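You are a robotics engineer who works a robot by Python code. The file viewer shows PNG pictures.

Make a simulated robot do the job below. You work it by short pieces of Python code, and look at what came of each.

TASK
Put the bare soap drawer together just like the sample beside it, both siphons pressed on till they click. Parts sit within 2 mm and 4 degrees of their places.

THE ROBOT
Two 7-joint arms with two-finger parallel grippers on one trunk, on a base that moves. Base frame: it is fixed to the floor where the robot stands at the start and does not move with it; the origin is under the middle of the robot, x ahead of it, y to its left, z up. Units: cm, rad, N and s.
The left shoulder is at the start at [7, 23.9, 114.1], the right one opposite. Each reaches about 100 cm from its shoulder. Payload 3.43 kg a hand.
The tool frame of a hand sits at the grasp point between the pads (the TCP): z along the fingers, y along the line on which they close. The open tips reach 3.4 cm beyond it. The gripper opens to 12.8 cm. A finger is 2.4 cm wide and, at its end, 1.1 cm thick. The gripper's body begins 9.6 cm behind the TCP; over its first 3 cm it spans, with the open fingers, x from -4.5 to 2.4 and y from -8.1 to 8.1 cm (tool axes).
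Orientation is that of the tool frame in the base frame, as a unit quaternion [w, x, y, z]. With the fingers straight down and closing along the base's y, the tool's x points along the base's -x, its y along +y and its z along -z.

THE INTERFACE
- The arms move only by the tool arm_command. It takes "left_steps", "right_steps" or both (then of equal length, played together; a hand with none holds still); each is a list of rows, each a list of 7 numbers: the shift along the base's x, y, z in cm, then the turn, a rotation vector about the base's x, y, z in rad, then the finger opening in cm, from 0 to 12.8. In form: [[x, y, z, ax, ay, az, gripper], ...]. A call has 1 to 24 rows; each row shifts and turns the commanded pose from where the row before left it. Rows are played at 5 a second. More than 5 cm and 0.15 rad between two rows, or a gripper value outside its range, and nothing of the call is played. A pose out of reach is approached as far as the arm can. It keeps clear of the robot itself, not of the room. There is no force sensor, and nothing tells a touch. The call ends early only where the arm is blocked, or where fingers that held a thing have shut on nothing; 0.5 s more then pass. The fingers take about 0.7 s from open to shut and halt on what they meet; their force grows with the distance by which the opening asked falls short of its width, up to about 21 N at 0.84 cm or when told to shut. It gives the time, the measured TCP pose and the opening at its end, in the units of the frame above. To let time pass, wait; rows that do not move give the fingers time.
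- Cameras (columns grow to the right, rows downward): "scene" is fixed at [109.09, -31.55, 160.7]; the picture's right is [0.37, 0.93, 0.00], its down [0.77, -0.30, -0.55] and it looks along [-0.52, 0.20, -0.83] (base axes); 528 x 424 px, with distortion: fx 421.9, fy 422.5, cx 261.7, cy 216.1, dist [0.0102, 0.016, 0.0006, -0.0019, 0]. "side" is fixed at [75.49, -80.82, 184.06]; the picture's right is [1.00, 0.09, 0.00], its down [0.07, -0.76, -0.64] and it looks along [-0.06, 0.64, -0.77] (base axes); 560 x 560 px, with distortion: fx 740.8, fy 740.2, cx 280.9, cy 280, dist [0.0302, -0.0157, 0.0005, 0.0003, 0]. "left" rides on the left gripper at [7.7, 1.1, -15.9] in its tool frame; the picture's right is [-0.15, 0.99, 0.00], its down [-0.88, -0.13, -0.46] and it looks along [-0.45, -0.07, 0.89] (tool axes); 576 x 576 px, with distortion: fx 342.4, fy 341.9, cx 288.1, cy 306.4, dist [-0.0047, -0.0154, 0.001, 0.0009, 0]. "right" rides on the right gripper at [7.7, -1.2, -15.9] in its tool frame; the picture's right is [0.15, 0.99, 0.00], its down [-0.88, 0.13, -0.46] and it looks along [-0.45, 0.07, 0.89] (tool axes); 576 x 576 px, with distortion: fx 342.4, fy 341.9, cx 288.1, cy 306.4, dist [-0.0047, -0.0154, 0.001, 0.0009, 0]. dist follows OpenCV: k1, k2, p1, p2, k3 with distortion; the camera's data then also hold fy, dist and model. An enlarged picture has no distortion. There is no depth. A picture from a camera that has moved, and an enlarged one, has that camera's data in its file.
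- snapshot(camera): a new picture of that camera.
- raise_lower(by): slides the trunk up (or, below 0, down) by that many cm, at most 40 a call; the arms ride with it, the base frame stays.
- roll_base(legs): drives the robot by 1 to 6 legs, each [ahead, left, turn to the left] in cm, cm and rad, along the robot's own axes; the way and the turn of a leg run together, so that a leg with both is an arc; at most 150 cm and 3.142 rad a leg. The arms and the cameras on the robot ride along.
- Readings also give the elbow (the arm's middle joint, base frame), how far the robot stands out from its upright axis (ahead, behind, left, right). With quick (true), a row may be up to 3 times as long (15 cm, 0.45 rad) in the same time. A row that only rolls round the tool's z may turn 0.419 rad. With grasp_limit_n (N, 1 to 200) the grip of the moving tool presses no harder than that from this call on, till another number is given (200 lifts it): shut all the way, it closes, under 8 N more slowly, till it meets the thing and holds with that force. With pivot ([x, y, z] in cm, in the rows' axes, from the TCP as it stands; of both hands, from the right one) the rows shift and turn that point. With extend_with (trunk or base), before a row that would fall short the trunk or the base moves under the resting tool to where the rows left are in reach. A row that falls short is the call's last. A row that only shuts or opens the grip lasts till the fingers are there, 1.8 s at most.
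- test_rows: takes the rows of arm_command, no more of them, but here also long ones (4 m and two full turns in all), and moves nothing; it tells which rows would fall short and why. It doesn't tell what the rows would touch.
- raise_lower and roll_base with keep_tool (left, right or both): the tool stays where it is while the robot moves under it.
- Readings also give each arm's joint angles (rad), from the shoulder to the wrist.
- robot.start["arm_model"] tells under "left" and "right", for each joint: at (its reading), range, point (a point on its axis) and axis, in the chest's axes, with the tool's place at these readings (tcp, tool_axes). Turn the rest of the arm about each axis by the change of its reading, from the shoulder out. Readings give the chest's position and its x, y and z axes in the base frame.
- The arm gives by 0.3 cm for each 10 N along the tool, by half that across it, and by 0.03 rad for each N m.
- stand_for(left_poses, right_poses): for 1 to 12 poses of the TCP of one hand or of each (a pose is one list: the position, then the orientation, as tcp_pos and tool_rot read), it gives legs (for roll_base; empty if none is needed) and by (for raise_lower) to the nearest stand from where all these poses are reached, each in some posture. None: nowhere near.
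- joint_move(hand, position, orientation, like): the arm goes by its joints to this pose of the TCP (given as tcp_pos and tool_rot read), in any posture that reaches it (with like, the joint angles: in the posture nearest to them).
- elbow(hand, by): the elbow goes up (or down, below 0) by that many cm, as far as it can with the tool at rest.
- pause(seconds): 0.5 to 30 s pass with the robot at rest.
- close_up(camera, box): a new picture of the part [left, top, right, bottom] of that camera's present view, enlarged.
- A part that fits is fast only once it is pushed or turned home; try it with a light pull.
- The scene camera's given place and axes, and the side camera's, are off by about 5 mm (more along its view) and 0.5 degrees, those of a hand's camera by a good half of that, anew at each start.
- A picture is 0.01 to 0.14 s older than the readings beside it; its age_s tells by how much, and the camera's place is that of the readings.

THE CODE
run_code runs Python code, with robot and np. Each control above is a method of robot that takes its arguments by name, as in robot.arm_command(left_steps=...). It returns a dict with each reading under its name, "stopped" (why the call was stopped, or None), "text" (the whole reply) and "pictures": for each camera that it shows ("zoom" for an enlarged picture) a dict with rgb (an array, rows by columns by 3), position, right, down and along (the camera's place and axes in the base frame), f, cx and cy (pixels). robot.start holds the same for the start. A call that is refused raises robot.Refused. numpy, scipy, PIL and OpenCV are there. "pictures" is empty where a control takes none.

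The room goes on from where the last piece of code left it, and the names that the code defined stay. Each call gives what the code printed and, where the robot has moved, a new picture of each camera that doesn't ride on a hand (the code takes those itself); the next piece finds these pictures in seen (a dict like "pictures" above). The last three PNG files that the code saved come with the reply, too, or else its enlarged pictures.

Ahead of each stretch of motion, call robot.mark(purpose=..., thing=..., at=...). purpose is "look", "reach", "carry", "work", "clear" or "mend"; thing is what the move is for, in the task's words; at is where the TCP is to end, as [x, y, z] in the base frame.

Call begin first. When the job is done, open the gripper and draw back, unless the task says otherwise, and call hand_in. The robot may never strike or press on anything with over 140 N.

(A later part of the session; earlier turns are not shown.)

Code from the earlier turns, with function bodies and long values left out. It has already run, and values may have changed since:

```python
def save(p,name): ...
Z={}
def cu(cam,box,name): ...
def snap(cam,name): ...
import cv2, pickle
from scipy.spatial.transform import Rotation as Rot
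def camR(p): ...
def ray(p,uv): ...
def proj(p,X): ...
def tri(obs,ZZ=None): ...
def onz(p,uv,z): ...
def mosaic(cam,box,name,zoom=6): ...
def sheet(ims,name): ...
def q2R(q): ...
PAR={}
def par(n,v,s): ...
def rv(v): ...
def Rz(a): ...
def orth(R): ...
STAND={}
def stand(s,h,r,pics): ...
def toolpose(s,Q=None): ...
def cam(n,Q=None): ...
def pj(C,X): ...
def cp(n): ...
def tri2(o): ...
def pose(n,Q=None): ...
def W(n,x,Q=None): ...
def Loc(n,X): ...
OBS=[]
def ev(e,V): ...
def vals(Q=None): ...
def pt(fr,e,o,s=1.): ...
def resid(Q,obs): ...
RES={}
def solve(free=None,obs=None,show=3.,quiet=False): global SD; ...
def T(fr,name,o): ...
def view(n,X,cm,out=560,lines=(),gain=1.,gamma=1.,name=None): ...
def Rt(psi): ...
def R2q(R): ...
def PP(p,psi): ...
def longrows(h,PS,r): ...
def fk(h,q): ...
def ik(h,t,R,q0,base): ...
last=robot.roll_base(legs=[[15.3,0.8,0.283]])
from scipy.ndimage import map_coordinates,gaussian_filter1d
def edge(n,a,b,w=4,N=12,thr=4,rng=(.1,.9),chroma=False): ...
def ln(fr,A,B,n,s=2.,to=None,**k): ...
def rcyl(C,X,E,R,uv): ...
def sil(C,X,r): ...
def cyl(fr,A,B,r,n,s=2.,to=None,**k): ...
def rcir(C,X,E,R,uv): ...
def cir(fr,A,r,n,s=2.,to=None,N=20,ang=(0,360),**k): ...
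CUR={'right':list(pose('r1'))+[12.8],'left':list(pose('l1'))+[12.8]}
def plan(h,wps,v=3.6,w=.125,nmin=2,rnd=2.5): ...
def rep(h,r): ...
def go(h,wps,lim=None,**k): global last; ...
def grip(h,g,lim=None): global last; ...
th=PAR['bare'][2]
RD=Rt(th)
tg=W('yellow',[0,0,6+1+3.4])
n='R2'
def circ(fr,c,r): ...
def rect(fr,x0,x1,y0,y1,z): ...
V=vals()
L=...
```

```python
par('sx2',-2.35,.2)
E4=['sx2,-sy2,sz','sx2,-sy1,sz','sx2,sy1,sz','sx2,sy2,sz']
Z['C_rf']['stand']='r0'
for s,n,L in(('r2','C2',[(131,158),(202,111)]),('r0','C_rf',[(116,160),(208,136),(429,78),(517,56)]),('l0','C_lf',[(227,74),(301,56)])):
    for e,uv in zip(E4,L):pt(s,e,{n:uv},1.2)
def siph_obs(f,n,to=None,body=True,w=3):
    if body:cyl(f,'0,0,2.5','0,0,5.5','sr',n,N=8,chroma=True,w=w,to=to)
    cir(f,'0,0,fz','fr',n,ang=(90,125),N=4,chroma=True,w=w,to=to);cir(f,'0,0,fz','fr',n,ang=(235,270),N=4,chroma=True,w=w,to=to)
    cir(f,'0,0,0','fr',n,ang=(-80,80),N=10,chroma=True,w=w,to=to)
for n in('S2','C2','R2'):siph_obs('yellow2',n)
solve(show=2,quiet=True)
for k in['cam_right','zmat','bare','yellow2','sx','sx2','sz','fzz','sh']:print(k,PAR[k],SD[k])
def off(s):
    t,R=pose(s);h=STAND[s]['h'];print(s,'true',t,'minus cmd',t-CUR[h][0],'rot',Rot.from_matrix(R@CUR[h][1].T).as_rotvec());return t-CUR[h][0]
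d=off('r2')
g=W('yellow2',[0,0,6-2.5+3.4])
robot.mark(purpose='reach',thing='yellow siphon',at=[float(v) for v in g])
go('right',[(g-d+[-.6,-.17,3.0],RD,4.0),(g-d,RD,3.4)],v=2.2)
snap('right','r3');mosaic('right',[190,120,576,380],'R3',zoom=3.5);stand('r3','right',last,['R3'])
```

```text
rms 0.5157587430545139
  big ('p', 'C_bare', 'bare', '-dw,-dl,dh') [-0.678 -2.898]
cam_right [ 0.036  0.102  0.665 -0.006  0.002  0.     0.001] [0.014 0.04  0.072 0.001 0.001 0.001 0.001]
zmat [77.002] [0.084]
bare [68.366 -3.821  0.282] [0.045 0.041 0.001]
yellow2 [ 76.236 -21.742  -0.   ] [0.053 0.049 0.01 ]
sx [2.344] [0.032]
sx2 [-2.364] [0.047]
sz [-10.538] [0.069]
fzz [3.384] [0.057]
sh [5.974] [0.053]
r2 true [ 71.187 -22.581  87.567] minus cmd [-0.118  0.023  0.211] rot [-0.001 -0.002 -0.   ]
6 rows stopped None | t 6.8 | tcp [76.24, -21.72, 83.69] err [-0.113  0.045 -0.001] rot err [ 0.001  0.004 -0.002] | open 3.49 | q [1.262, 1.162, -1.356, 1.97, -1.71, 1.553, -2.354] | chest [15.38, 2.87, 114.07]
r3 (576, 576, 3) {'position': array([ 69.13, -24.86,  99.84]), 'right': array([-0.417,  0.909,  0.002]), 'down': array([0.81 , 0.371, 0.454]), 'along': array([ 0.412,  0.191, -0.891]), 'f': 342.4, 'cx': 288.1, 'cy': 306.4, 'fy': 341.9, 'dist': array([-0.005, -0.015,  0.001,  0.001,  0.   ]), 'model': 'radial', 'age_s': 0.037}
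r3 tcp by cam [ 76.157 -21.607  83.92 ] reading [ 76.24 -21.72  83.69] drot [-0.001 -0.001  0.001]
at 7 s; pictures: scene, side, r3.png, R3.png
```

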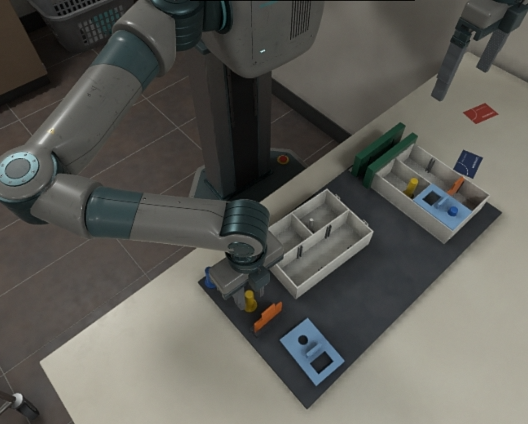

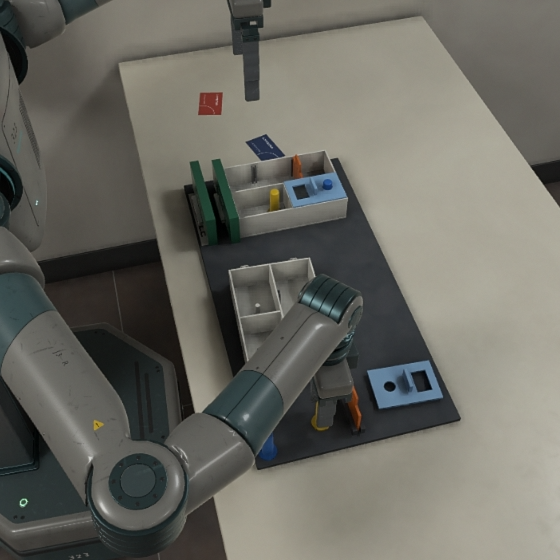

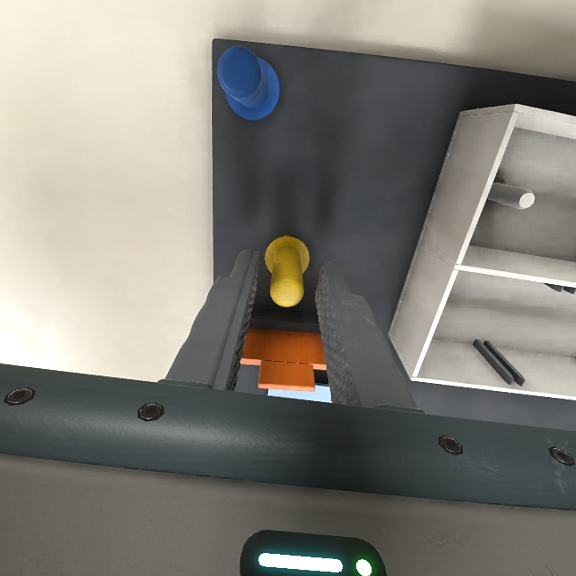

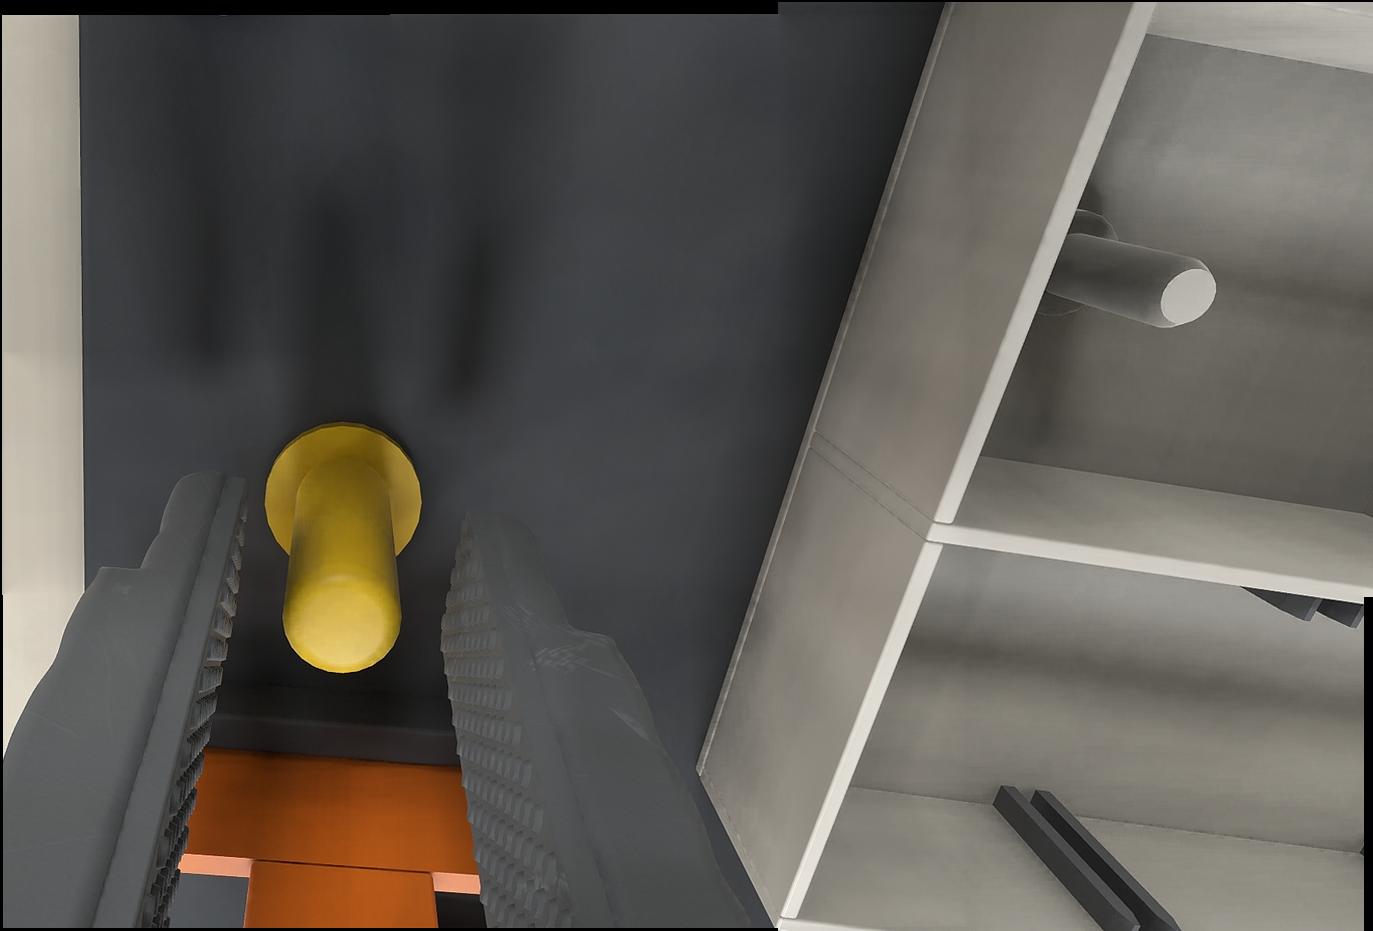

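```python
n='R3'
for e,uv in {'dw,-dl,0':(697,769),'mw,-dl,dh':(929,531),'px,pb,ph':(1188.5,297)}.items(): pt('bare',e,{n:uv},1.5)
pt('yellow2','0,0,fz',{n:(343,500)},2)
solve(['st_r3']);siph_obs('yellow2','R3');cir('bare','px,pb,ph','pr',n,w=3,N=12);solve(['st_r3']);d=off('r3')
print('siphon base in tool',Loc('r3',W('yellow2',[0,0,0])))
robot.mark(purpose='reach',thing='yellow siphon',at=[float(v) for v in g])
grip('right',0)
mosaic('right',[240,220,336,316],'R3g');Z['R3g']['stand']='r3'
sheet([view('R3g',W('yellow2',[0,0,2]),7,700,[circ('yellow2',[0,0,.23],1.52),circ('yellow2',[0,0,5.7],.9)])],'a.png')
dz=pose('r3')[0][2]-PAR['zmat'][0];print(dz)
if 1.3<last['right_opening']<2.1:
    V=vals();tg=W('bare',[V['px'],V['pf'],V['ph']+1.0+dz])
    robot.mark(purpose='carry',thing='yellow siphon',at=[float(v) for v in W('bare',[V['px'],V['pf'],1+dz])])
    c=CUR['right'][0];zt=77+5.4+2.4+dz
    go('right',[(np.r_[c[:2],zt],RD,0),(np.r_[(tg-d)[:2],zt],RD,0),(tg-d,RD,0)],rnd=2.2)
    snap('right','r4');mosaic('right',[60,120,500,380],'R4',zoom=3.2);stand('r4','right',last,['R4'])
```

```text
rms 0.5159889956951706
st_r3 [-0.04  -0.038  0.044 -0.    -0.     0.001] +- [0.019 0.029 0.041 0.002 0.002 0.002]
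rms 0.5138327311065444
st_r3 [-0.051 -0.042  0.041  0.    -0.     0.   ] +- [0.015 0.012 0.021 0.002 0.002 0.001]
r3 true [ 76.148 -21.706  83.846] minus cmd [-0.205  0.059  0.155] rot [ 0.001  0.003 -0.002]
siphon base in tool [-0.094 -0.073  6.843]
stopped None | t 7.3 | tcp [76.25, -21.75, 83.68] err [-0.103  0.015 -0.011] rot err [ 0.001  0.004 -0.002] | open 1.68 | q [1.262, 1.162, -1.356, 1.969, -1.709, 1.553, -2.356] | chest [15.37, 2.87, 114.08]
[(700, 700, 3)]
6.84335171096231
12 rows stopped None | t 10.8 | tcp [64.2, -2.08, 89.12] err [-0.049  0.086  0.109] rot err [ 0.001  0.004 -0.002] | open 1.67 | q [1.37, 0.757, -1.349, 2.267, -1.632, 1.726, -1.663] | chest [15.32, 2.92, 113.9]
r4 (576, 576, 3) {'position': array([ 57.02,  -5.35, 105.14]), 'right': array([-0.417,  0.909,  0.003]), 'down': array([0.812, 0.371, 0.452]), 'along': array([ 0.409,  0.191, -0.892]), 'f': 342.4, 'cx': 288.1, 'cy': 306.4, 'fy': 341.9, 'dist': array([-0.005, -0.015,  0.001,  0.001,  0.   ]), 'model': 'radial', 'age_s': 0.02}
r4 tcp by cam [64.007 -2.1   89.201] reading [64.2  -2.08 89.12] drot [-0.001  0.001  0.   ]
at 11 s; pictures: scene, side, a.png, r4.png, R4.png
```

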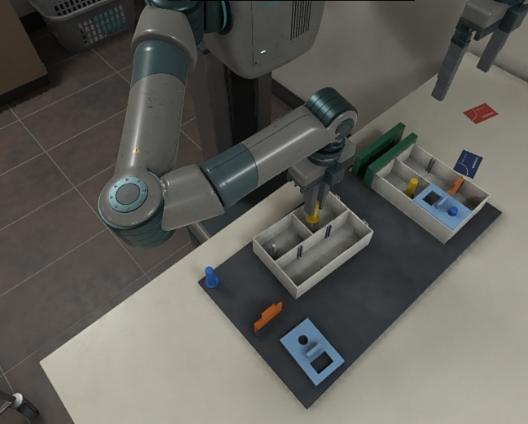

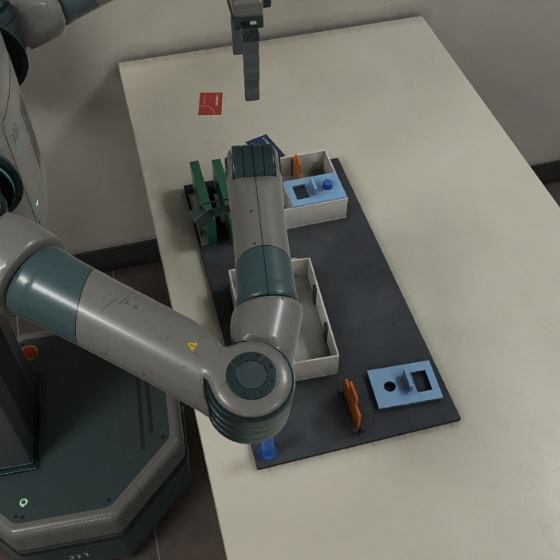

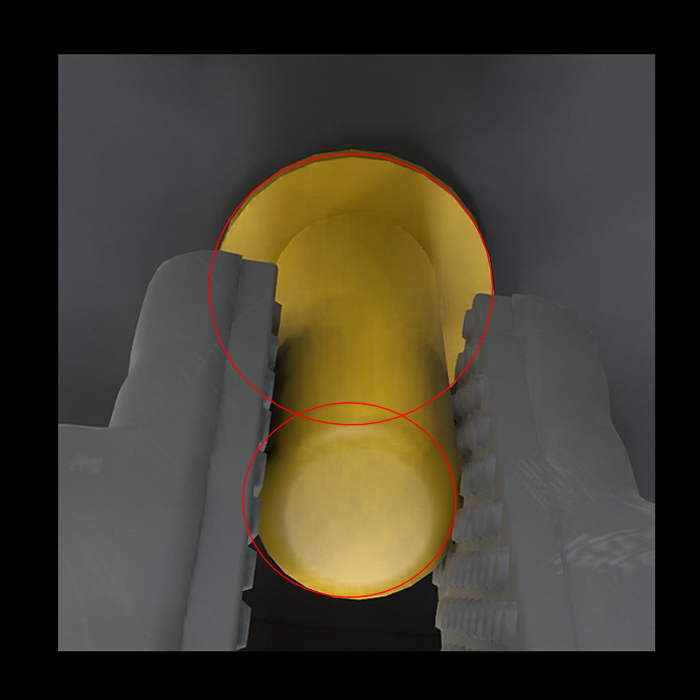

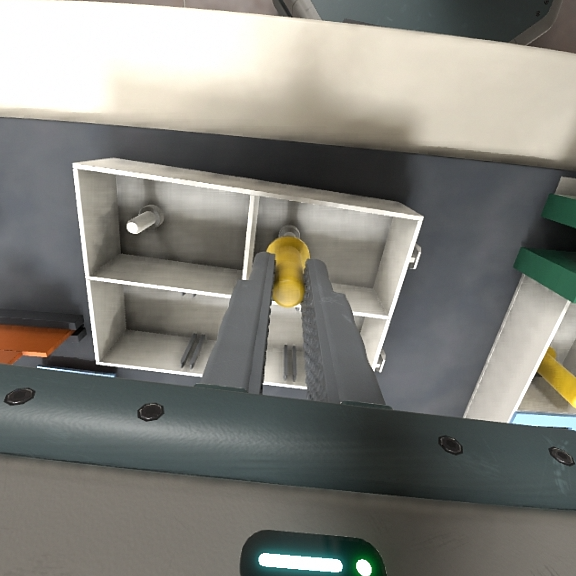

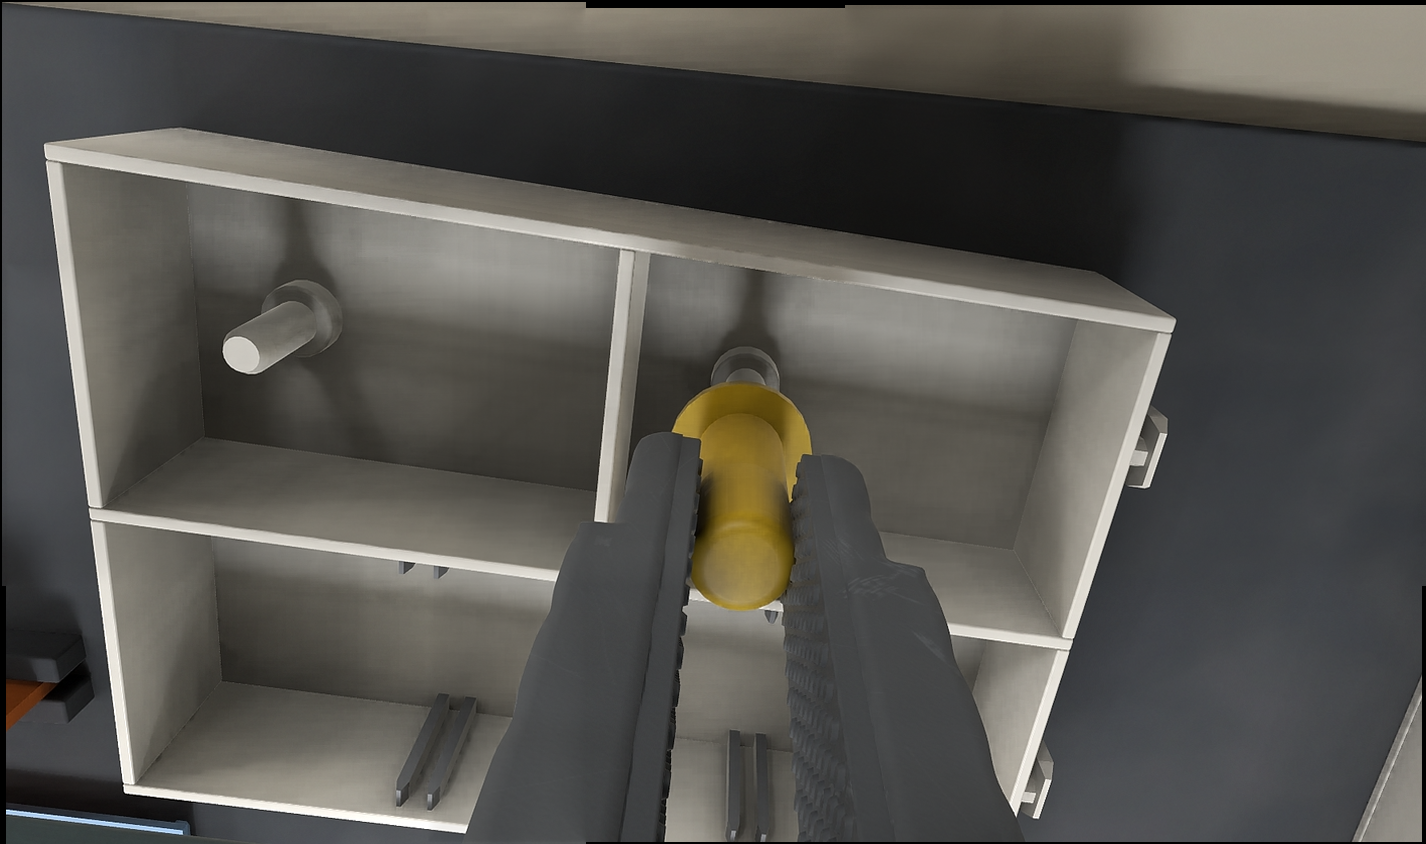

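```python
n='R4'
for e,uv in {'-dw,-dl,dh':(44,144),'-dw,-dl,0':(180,127),'mw,-dl,dh':(90,513),'dw,-dl,dh':(124,793),'-dw,dl,dh':(1176,319),'-dw,dl,0':(1096,271),'mw,dl,dh':(1072,644),'px,pb,ph':(241,354)}.items(): pt('bare',e,{n:uv},1.2)
mosaic('scene',[245,150,382,305],'C4');mosaic('right',[240,220,336,316],'R4z');Z['R4z']['stand']='r4'
solve(['st_r4'])
V=vals()
par('y4',list(W('r4',[-.09,-.02,6.84]))+[0,0,0],[.5,.5,.1,.001,.03,.03])
def held_obs(f,nh,nc,to,w=5):
    cir(f,'0,0,0','fr',nh,ang=(-65,65),N=14,chroma=True,w=w*2,to=to)
    cir(f,'0,0,5.7','sr-.01',nh,ang=(120,240),N=10,chroma=True,w=w*2,to=to,s=4)
    cyl(f,'0,0,1.8','0,0,3','sr',nc,N=6,chroma=True,w=w,to=to)
    cir(f,'0,0,0','fr',nc,ang=(-85,85),N=14,chroma=True,w=w,to=to,s=1)
    cir(f,'0,0,fz','fr',nc,ang=(90,125),N=4,chroma=True,w=w,to=to,s=1);cir(f,'0,0,fz','fr',nc,ang=(235,270),N=4,chroma=True,w=w,to=to,s=1)
for w in(5,3):
    ob=[];held_obs('y4','R4z','C4',ob,w);solve(['y4'],ob,show=1.5)
print('bottom',Loc('bare',W('y4',[0,0,0]))-[V['px'],V['pf'],0],'top',Loc('bare',W('y4',[0,0,6]))-[V['px'],V['pf'],0]);d=off('r4')
print('in tool',Loc('r4',W('y4',[[0,0,0],[0,0,6]])))
L=[circ('y4',[0,0,0],V['fr']),circ('y4',[0,0,5.7],.9),(circ('bare',[V['px'],V['pf'],1.0],.9),(0,255,255)),(circ('bare',[V['px'],V['pf'],1.0],.5),(0,255,255)),(rect('bare',-V['dw'],V['dw'],-V['dl'],V['dl'],V['dh']),(0,255,0))]
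sheet([view('R4z',W('y4',[0,0,1]),7,700,L),view('C4',W('y4',[0,0,1]),14,700,L)],'a.png')
```

```text
rms 0.5227839621761086
st_r4 [ 0.106 -0.039  0.049 -0.001  0.     0.001] +- [0.018 0.023 0.021 0.002 0.002 0.001]
rms 0.9982983002572289
  big ('o', 'C4', 'y4', '0,0,fz,fr') [1.827 1.665 1.645 1.451]
y4 [64.344 -2.149 82.483  0.    -0.003 -0.025] +- [0.008 0.01  0.02  0.001 0.004 0.004]
rms 0.9704417791572357
y4 [64.334 -2.159 82.47  -0.    -0.005 -0.022] +- [0.008 0.009 0.02  0.001 0.004 0.004]
bottom [ 0.265 -0.131  5.467] top [ 0.147 -0.066 11.466]
r4 true [64.21  -2.129 89.21 ] minus cmd [-0.039  0.037  0.199] rot [ 0.     0.005 -0.001]
in tool [[-0.144 -0.074  6.739]
 [ 0.003 -0.     0.742]]
[(700, 700, 3), (700, 700, 3)]
at 11 s; pictures: C4.png, R4z.png, a.png
```

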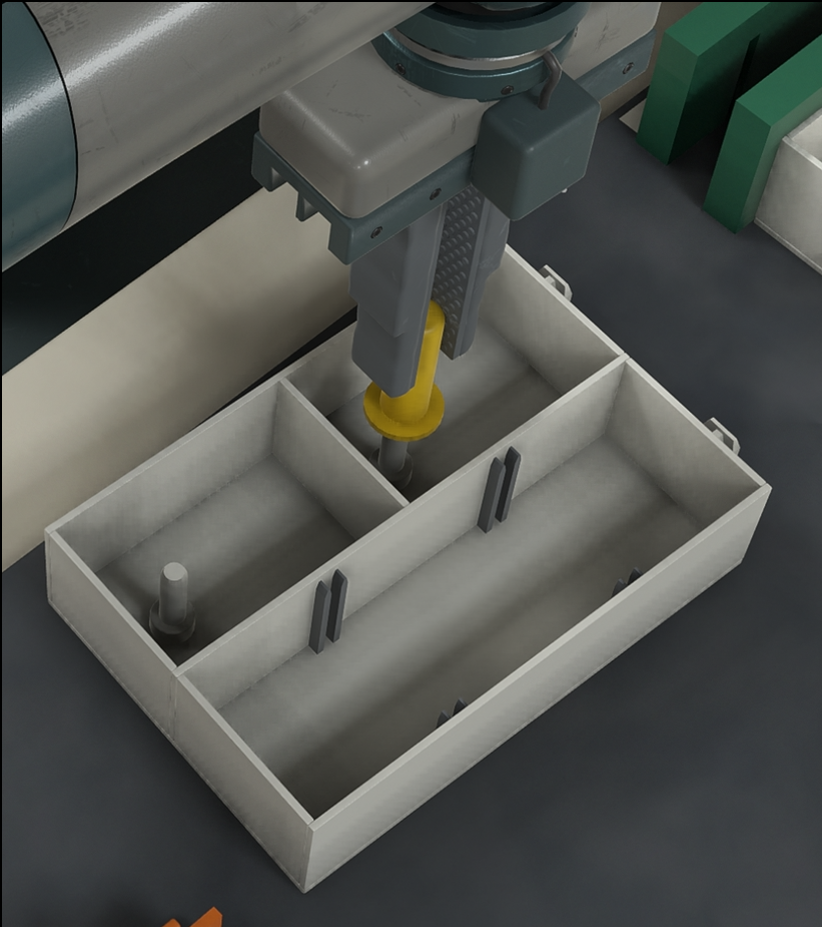

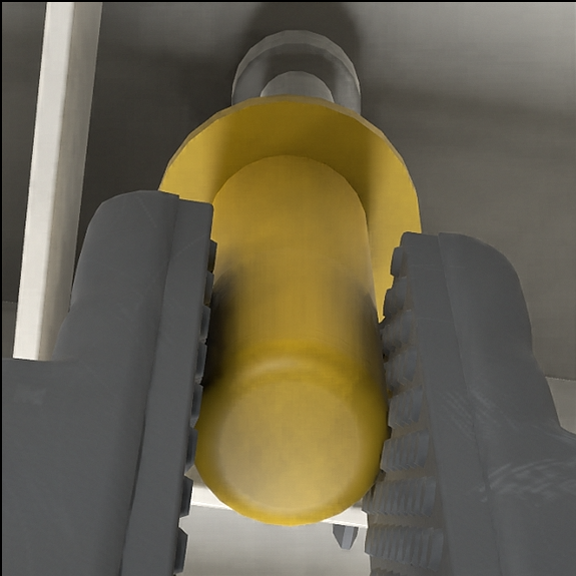

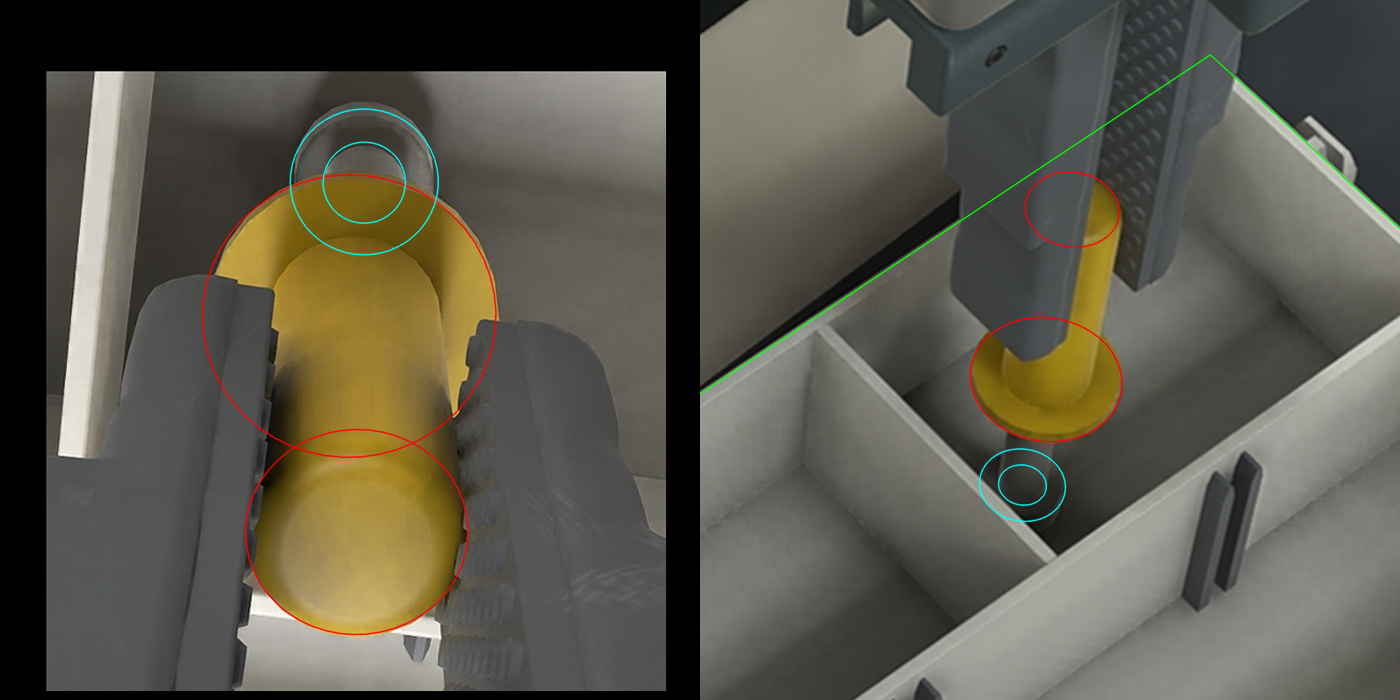

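```python
def dmove(h,dl,g=None,rot=None,**k):
    R=CUR[h][1] if rot is None else rv(Rz(th)@np.array(rot))@CUR[h][1]
    return go(h,[(CUR[h][0]+Rz(th)@np.array(dl,float),R,g)],**k)
def drawer_obs(n,to,w,fr='bare',skip=None):
    E=[('-dw+.3,-dl+.4,dh','-dw+.3,-.3,dh'),('-dw+.3,.3,dh','-dw+.3,dl-.4,dh'),('-dw,-dl,0.03','-dw,dl,0.03'),
       ('-dw+.4,-dl+.3,dh','-.3,-dl+.3,dh'),('.3,-dl+.3,dh','dw-.4,-dl+.3,dh'),('-dw+.4,dl-.3,dh','-.3,dl-.3,dh'),('.3,dl-.3,dh','dw-2,dl-.3,dh'),
       ('.15,-dl+.4,dh','.15,-5.5,dh'),('.15,6,dh','.15,dl-.4,dh')]
    for i,(a,b) in enumerate(E):
        if not skip or i not in skip: ln(fr,a,b,n,to=to,w=w,s=1.5)
def siph_look(s,prev,fprev,post,dz_free=.05):
    mosaic('right',[30,90,576,390],'R'+s,zoom=3.2);mosaic('right',[240,220,336,316],'Rz'+s);mosaic('scene',[245,150,382,305],'C'+s)
    stand('r'+s,'right',last,['R'+s,'Rz'+s]);V=vals()
    for w in(9,4,2.5):
        ob=[];drawer_obs('R'+s,ob,w,skip=[7] if post=='pb' else [8])
        if post=='pf':cir('bare','px,pb,ph','pr','R'+s,w=w,N=12,to=ob)
        solve(['st_r'+s],ob,quiet=w>3,show=3 if w<3 else 99)
    b=Loc(prev,W(fprev,[0,0,0]))
    par('y'+s,list(W('r'+s,b))+[0,0,0],[.5,.5,dz_free,.001,.03,.03])
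    for w in(5,3):
        ob=[];held_obs('y'+s,'Rz'+s,'C'+s,ob,w);solve(['y'+s],ob,show=2.5,quiet=True)
    f='y'+s;c=[V['px'],V[post],0]
    print('bottom',Loc('bare',W(f,[0,0,0]))-c,'top',Loc('bare',W(f,[0,0,6]))-c);off('r'+s);print('in tool',Loc('r'+s,W(f,[[0,0,0],[0,0,6]])))
    L=[circ(f,[0,0,0],V['fr']),circ(f,[0,0,5.7],.9),(rect('bare',-V['dw'],V['dw'],-V['dl'],V['dl'],V['dh']),(0,255,0))]
    sheet([view('R'+s,W('bare',[-1,0,5]),26,800,L),view('C'+s,W(f,[0,0,2]),14,800,L)],'a.png')
pt('r4',E4[0],{'C4':(376,232)},1.2);pt('r4',E4[1],{'C4':(435,193)},1.2);pt('r4',E4[3],{'C4':(628,69)},1.2)
drawer_obs('R4',OBS,2.5,skip=[8]);drawer_obs('R1_bare',OBS,2.5,skip=[0,1,2]);cir('bare','px,pb,ph','pr','R4',w=3,N=12)
solve(show=2,quiet=True)
for k in['cam_right','zmat','bare','px','pf','pb','dw','dl','dh','st_r4','st_r3']:print(k,PAR[k],SD[k])
V=vals();b=Loc('r3',W('yellow2',[0,0,0]));e1=Loc('bare',W('r4',b))-[V['px'],V['pf'],0]
ob=[];held_obs('y4','R4z','C4',ob,4);solve(['y4'],ob,show=2.5);e2=Loc('bare',W('y4',[0,0,0]))-[V['px'],V['pf'],0];print(b,e1,e2)
e=(e1+e2)/2
dmove('right',[-e[0],-e[1],-.85],v=1)
siph_look('5','r3','yellow2','pf')
```

```text
rms 0.4966683539638827
  big ('p', 'C_bare', 'bare', '-dw,-dl,dh') [-0.927 -3.114]
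  big ('p', 'R4', 'bare', '-dw,-dl,0') [-3.251 -0.128]
cam_right [ 0.031  0.118  0.674 -0.007  0.002  0.     0.001] [0.013 0.036 0.067 0.001 0.001 0.001 0.001]
zmat [76.957] [0.077]
bare [68.351 -3.812  0.282] [0.037 0.035 0.001]
px [-3.669] [0.008]
pf [2.857] [0.012]
pb [-7.986] [0.013]
dw [7.477] [0.01]
dl [10.987] [0.014]
dh [5.397] [0.017]
st_r4 [ 0.098 -0.021  0.008 -0.001 -0.     0.001] [0.034 0.034 0.038 0.001 0.001 0.001]
st_r3 [-0.061 -0.041  0.024  0.    -0.    -0.   ] [0.04  0.039 0.043 0.002 0.002 0.001]
rms 0.9359521166901825
y4 [64.307 -2.139 82.419 -0.    -0.005 -0.017] +- [0.009 0.01  0.02  0.001 0.004 0.004]
[-0.1   -0.073  6.872] [ 0.227 -0.131  5.34 ] [ 0.251 -0.124  5.463]
3 rows stopped None | t 11.8 | tcp [63.97, -2.14, 88.24] err [-0.013 -0.029  0.079] rot err [ 0.001  0.004 -0.002] | open 1.67 | q [1.353, 0.757, -1.358, 2.272, -1.653, 1.717, -1.66] | chest [15.33, 2.92, 113.9]
r5 tcp by cam [63.817 -2.131 88.262] reading [63.97 -2.14 88.24] drot [-0.002 -0.     0.   ]
rms 0.3361302137094943
rms 0.19471935347181182
rms 0.150593287735417
st_r5 [ 0.072  0.029 -0.01   0.     0.001  0.001] +- [0.01  0.02  0.013 0.002 0.001 0.001]
rms 0.9850473915250365
rms 1.0051453860593598
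bottom [ 0.058 -0.033  4.605] top [-0.107 -0.001 10.603]
r5 true [63.966 -2.106 88.241] minus cmd [-0.018  0.005  0.081] rot [ 0.001  0.005 -0.001]
in tool [[-0.154 -0.05   6.679]
 [ 0.037 -0.005  0.682]]
[(800, 800, 3), (800, 800, 3)]
at 12 s; pictures: scene, side, Rz5.png, C5.png, a.png
```

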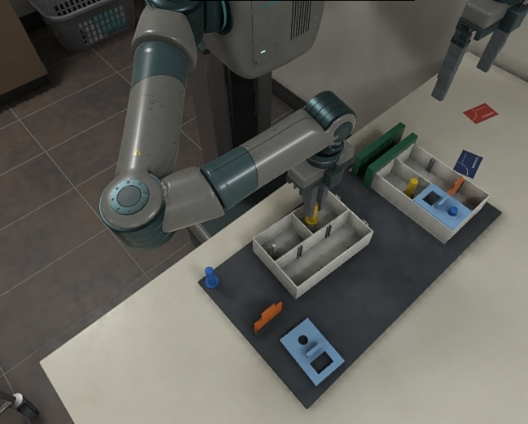

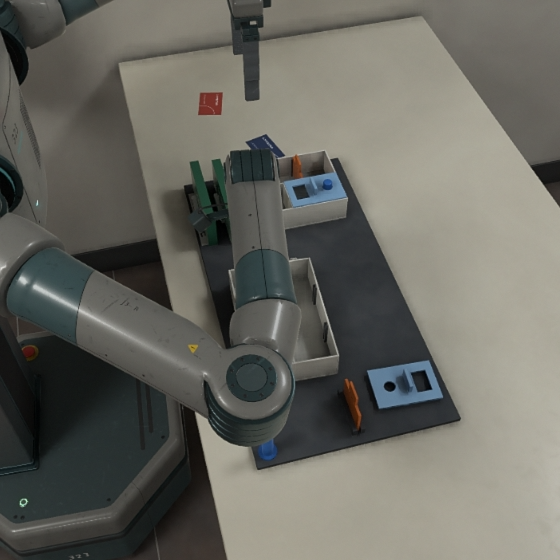

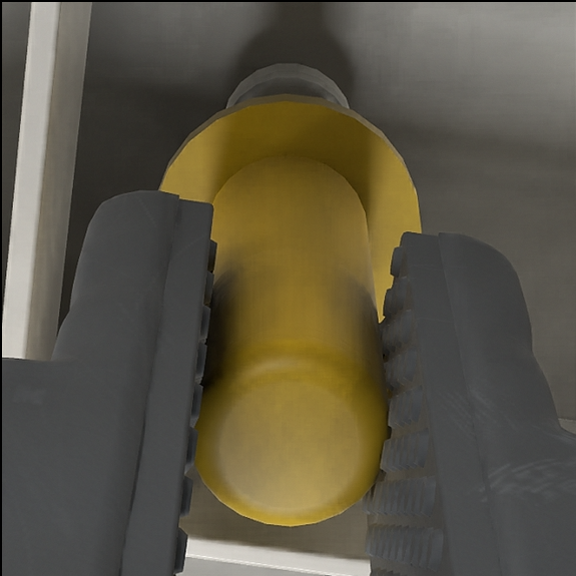

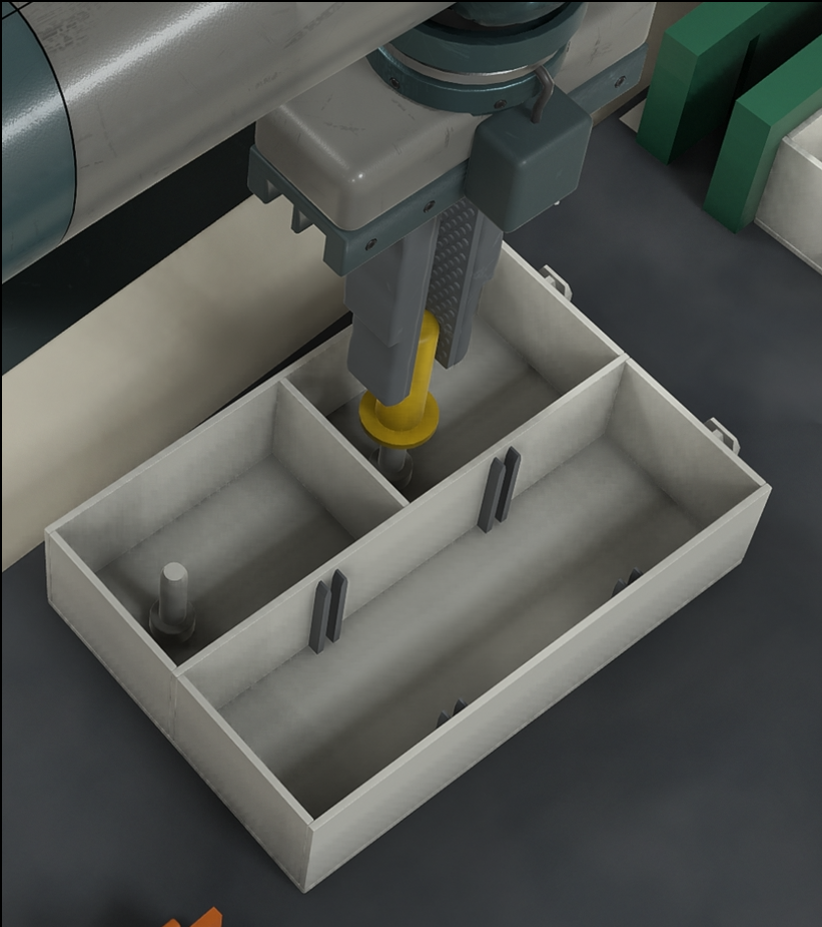

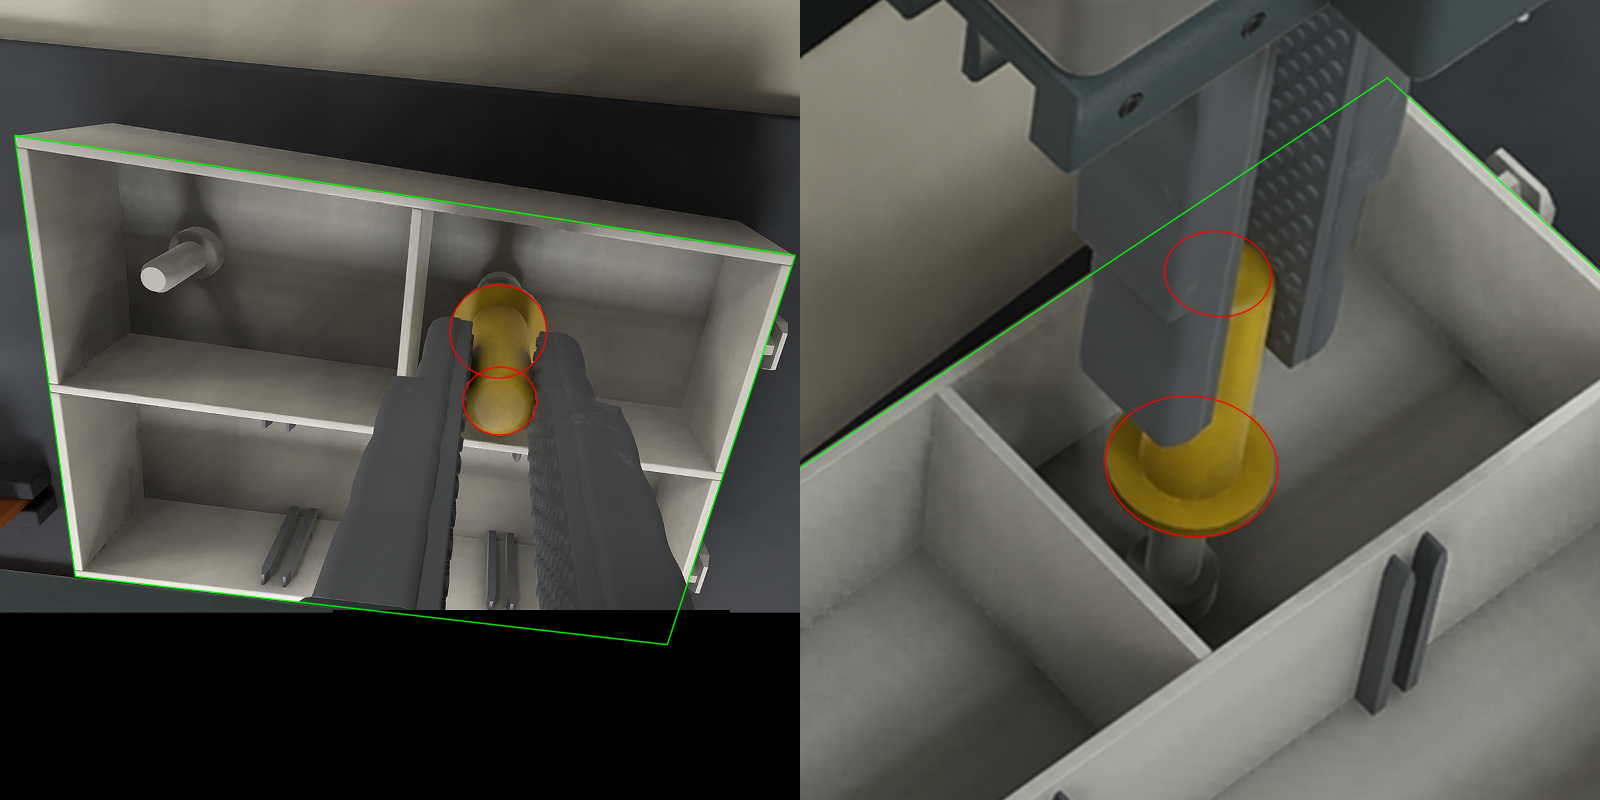

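```python
dmove('right',[0,.03,-3.1],v=.8)
siph_look('6','r3','yellow2','pf')
sheet([Z['Rz5']['rgb'],Z['Rz6']['rgb'],view('C6',W('y6',[0,0,2]),14,576)],'b.png')
import os
for f in('R6','Rz6','C6','a'):os.remove(f+'.png')
```

```text
7 rows stopped None | t 13.7 | tcp [63.87, -2.31, 85.12] err [-0.105 -0.228  0.059] rot err [-0.     0.002  0.002] | open 1.67 | q [1.302, 0.761, -1.405, 2.265, -1.737, 1.677, -1.672] | chest [15.35, 2.95, 114.09]
r6 tcp by cam [63.773 -1.945 85.178] reading [63.87 -2.31 85.12] drot [ 0.001  0.001 -0.003]
rms 0.392144405397453
rms 0.27044511214241934
rms 0.26989000311946687
st_r6 [ 0.099  0.022 -0.03   0.     0.    -0.   ] +- [0.007 0.015 0.011 0.002 0.001 0.001]
rms 1.492585939818131
  big ('o', 'C6', 'y6', '0,0,0,fr') [3.491 3.377 3.165]
rms 1.0295374544783717
bottom [ 0.051 -0.042  1.361] top [-0.068  0.014  7.36 ]
r6 true [63.92  -2.106 85.119] minus cmd [-0.054 -0.024  0.058] rot [ 0.001  0.003 -0.   ]
in tool [[-0.181 -0.068  6.8  ]
 [-0.046 -0.003  0.802]]
[(800, 800, 3), (800, 800, 3)]
[(576, 576, 3), (576, 576, 3), (576, 576, 3)]
at 14 s; pictures: scene, side, b.png
```

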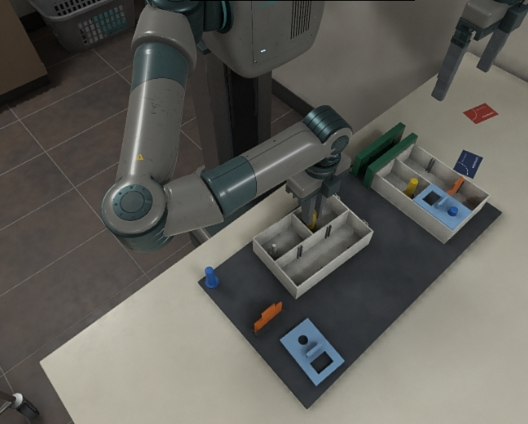

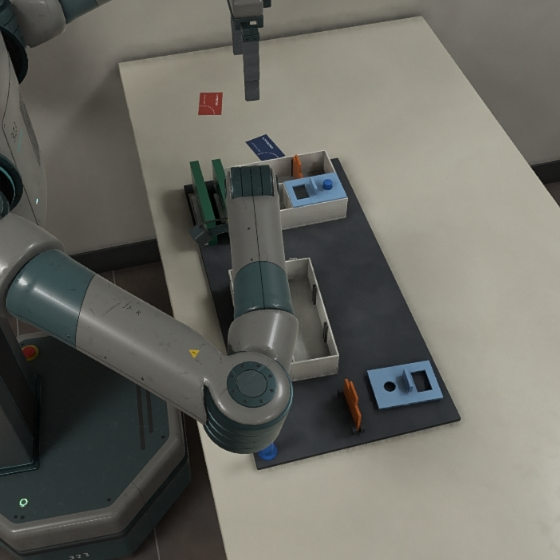

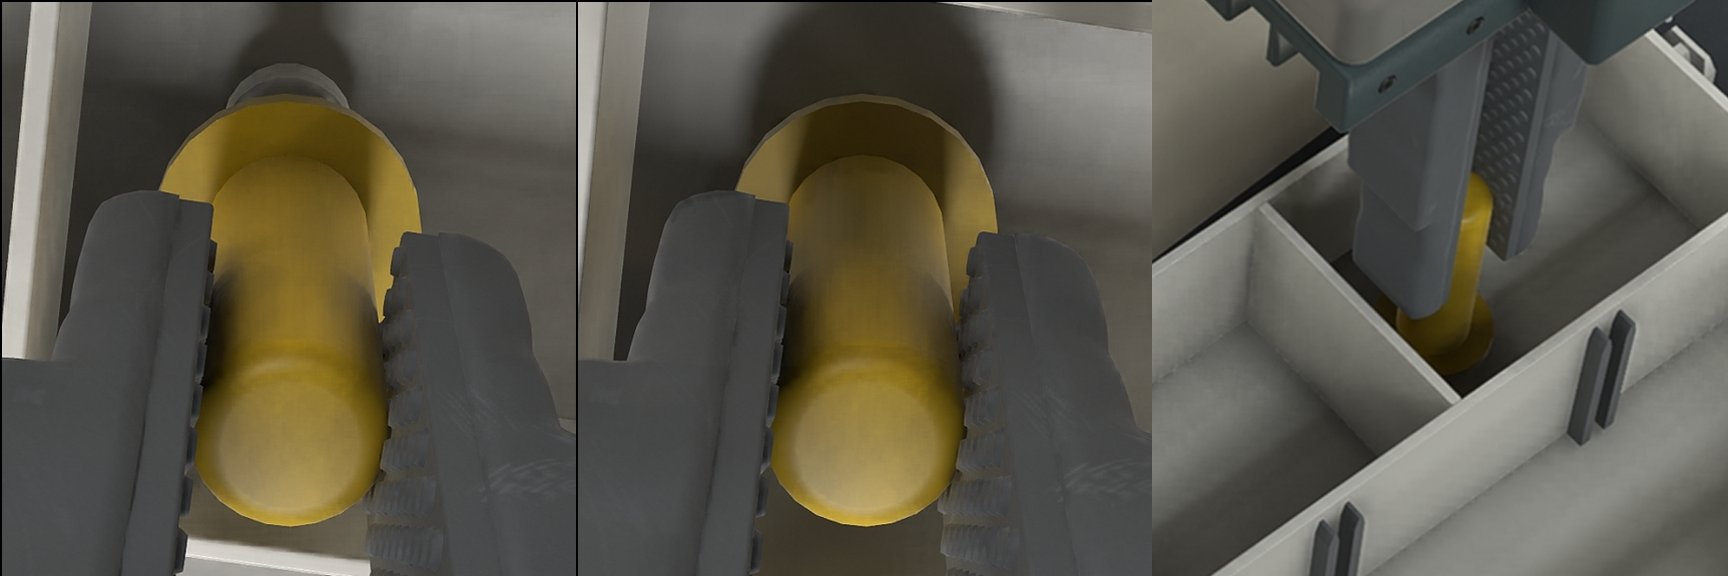

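```python
def mk(p,thing,X): robot.mark(purpose=p,thing=thing,at=[round(float(v),2) for v in X])
def rm(*fs):
    for f in fs:
        if os.path.exists(f+'.png'):os.remove(f+'.png')
mk('work','yellow siphon',CUR['right'][0]+[0,0,-.3])
dmove('right',[0,0,-1.0],v=.35)
siph_look('7','r3','yellow2','pf',.3)
sheet([Z['Rz6']['rgb'],Z['Rz7']['rgb'],view('C7',W('y6',[0,0,2]),14,576)],'b.png');rm('R7','Rz7','C7','a')
```

```text
6 rows stopped None | t 15.0 | tcp [63.83, -2.15, 84.94] err [-0.145 -0.068  0.879] rot err [ 0.004  0.001 -0.   ] | open 1.67 | q [1.297, 0.763, -1.405, 2.264, -1.744, 1.674, -1.676] | chest [15.22, 2.9, 114.14]
r7 tcp by cam [63.677 -2.174 85.078] reading [63.83 -2.15 84.94] drot [-0.001 -0.    -0.002]
rms 0.5833705841086309
rms 0.2316714231379634
rms 0.22760907847560016
st_r7 [ 0.211  0.031 -0.009 -0.    -0.     0.001] +- [0.007 0.015 0.011 0.002 0.001 0.001]
rms 1.7714384262328104
  big ('o', 'C7', 'y7', '0,0,0,fr') [ 0.438 -7.128  3.605]
rms 0.9872465556784081
bottom [ 0.073 -0.07   1.334] top [-0.073 -0.035  7.333]
r7 true [63.964 -2.131 85.   ] minus cmd [-0.01  -0.049  0.939] rot [ 0.003  0.    -0.001]
in tool [[-0.145 -0.071  6.708]
 [-0.002 -0.016  0.71 ]]
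[(800, 800, 3), (800, 800, 3)]
[(576, 576, 3), (576, 576, 3), (576, 576, 3)]
at 15 s; pictures: scene, side, b.png
```

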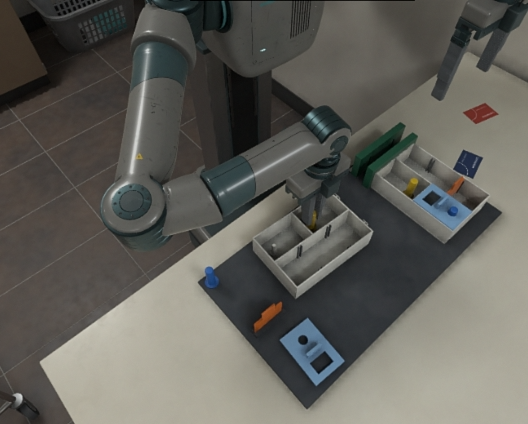

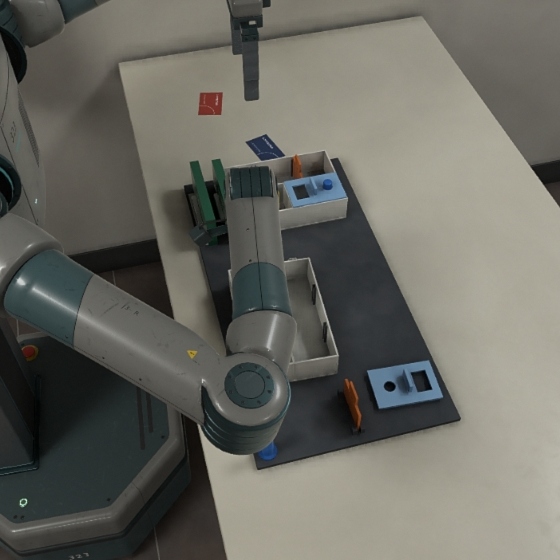

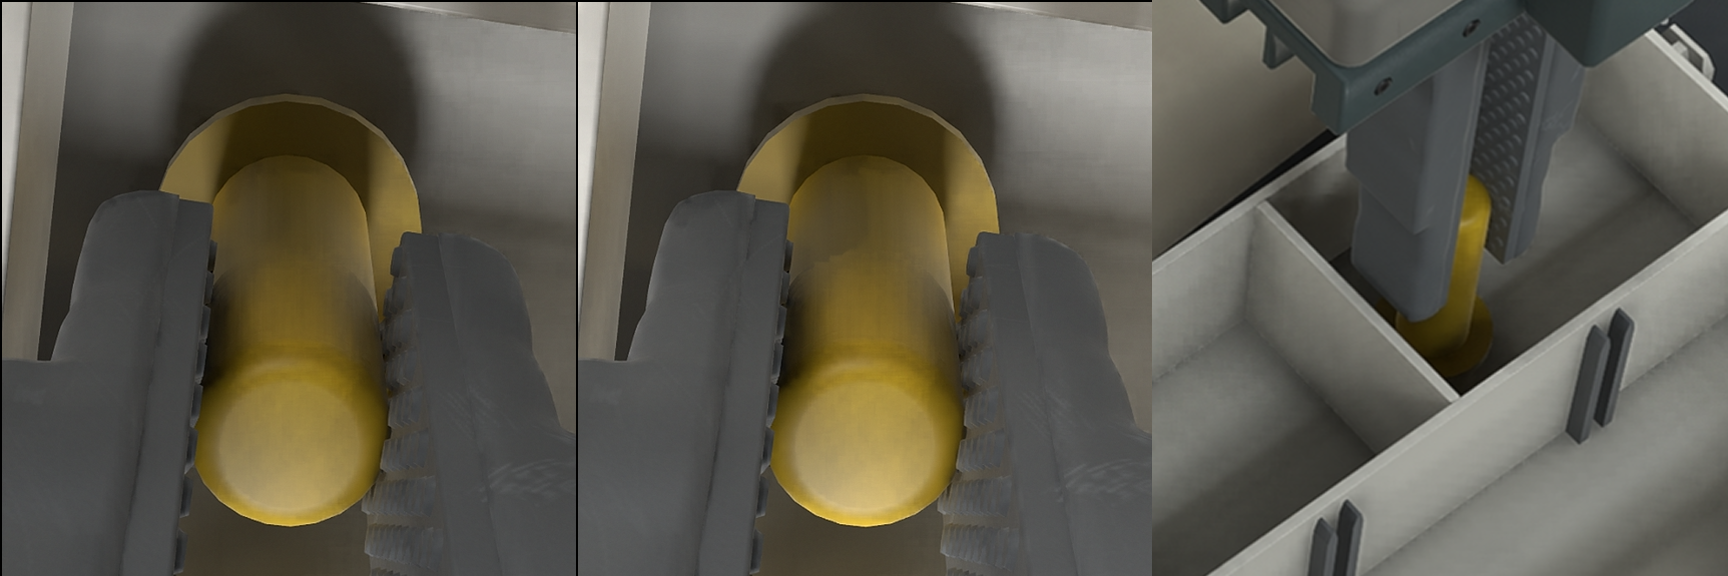

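```python
V=vals()
def rcap(C,X,E,R,uv):
    # signed distance of rays to a rounded cylinder top (edge radius E[4])
    d=np.c_[(uv-np.array(C[3:]))/C[2],np.ones(len(uv))]@C[1];d/=np.linalg.norm(d,axis=1,keepdims=True)
    a=np.linspace(0,2*np.pi,240,endpoint=False);ring=X+np.c_[(E[3]-E[4])*np.cos(a),(E[3]-E[4])*np.sin(a),0*a-E[4]]@R.T-C[0]
    D=np.linalg.norm(np.cross(ring[None],d[:,None]),axis=2).min(1)
    return (D-E[4])*C[2]/((X-C[0])@C[1][2])
RES['k']=rcap
def cap(fr,n,to,ang=(110,250),w=4,chroma=False,N=14):
    o=[];cir(fr,'0,0,5.78','.87',n,ang=ang,N=N,chroma=chroma,w=w,to=o)
    if o:to.append(('k',n,fr,'0,0,SH,sr,er',o[0][4],1.))
par('SH',6,.2);par('er',.3,.1)
ob=[]
for f,ns in(('yellow',['S_parts','C_parts','R_parts','R1_parts']),('yellow2',['S2','C2','R2','R3'])):
    for n in ns:cap(f,n,ob)
solve(['SH','er'],ob,show=1)
par('sy',list(W('samp',[V['px'],V['pf'],1.03]))+[0],[.05,.05,1,.001]);par('sb',list(W('samp',[V['px'],V['pb'],1.03]))+[0],[.05,.05,1,.001])
ob=[]
for f in('sy','sb'):
    for n in('S_samp','C_samp','L_samp','L1'):cap(f,n,ob)
solve(['sy','sb'],ob,show=1);print(Loc('samp',PAR['sy'][:3]),Loc('samp',PAR['sb'][:3]))
par('yy',list(W('bare',[V['px'],V['pf'],1.2]))+[0],[.2,.2,1,.001]);ob=[]
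cap('yy','Rz7',ob,w=10,ang=(120,240));cap('yy','C7',ob,ang=(95,165),N=8);solve(['yy'],ob,show=1);print(Loc('bare',PAR['yy'][:3]))
ims=[]
for n in('R4','C_bare','R2'):
    L=[(circ('bare',[V['px'],V['pb'],z],r),c) for z,r,c in((.3,.9,(0,255,0)),(1.0,.9,(255,0,0)))]
    ims.append(view(n,W('bare',[V['px'],V['pb'],1.5]),5,520,L))
sheet(ims,'a.png')
```

```text
rms 0.3115643222284299
SH [6.001] +- [0.053]
er [0.452] +- [0.069]
rms 0.22921798120914352
sy [64.639 23.794 78.18   0.   ] +- [0.008 0.01  0.013 0.001]
sb [74.846 27.441 78.166  0.   ] +- [0.009 0.011 0.013 0.001]
[-3.688  2.859  1.223] [-3.679 -7.98   1.209]
rms 0.36763121687966277
yy [64.012 -2.122 78.258  0.   ] +- [0.018 0.01  0.038 0.001]
[-3.696  2.831  1.301]
[(520, 520, 3), (520, 520, 3), (520, 520, 3)]
at 15 s; pictures: a.png
```

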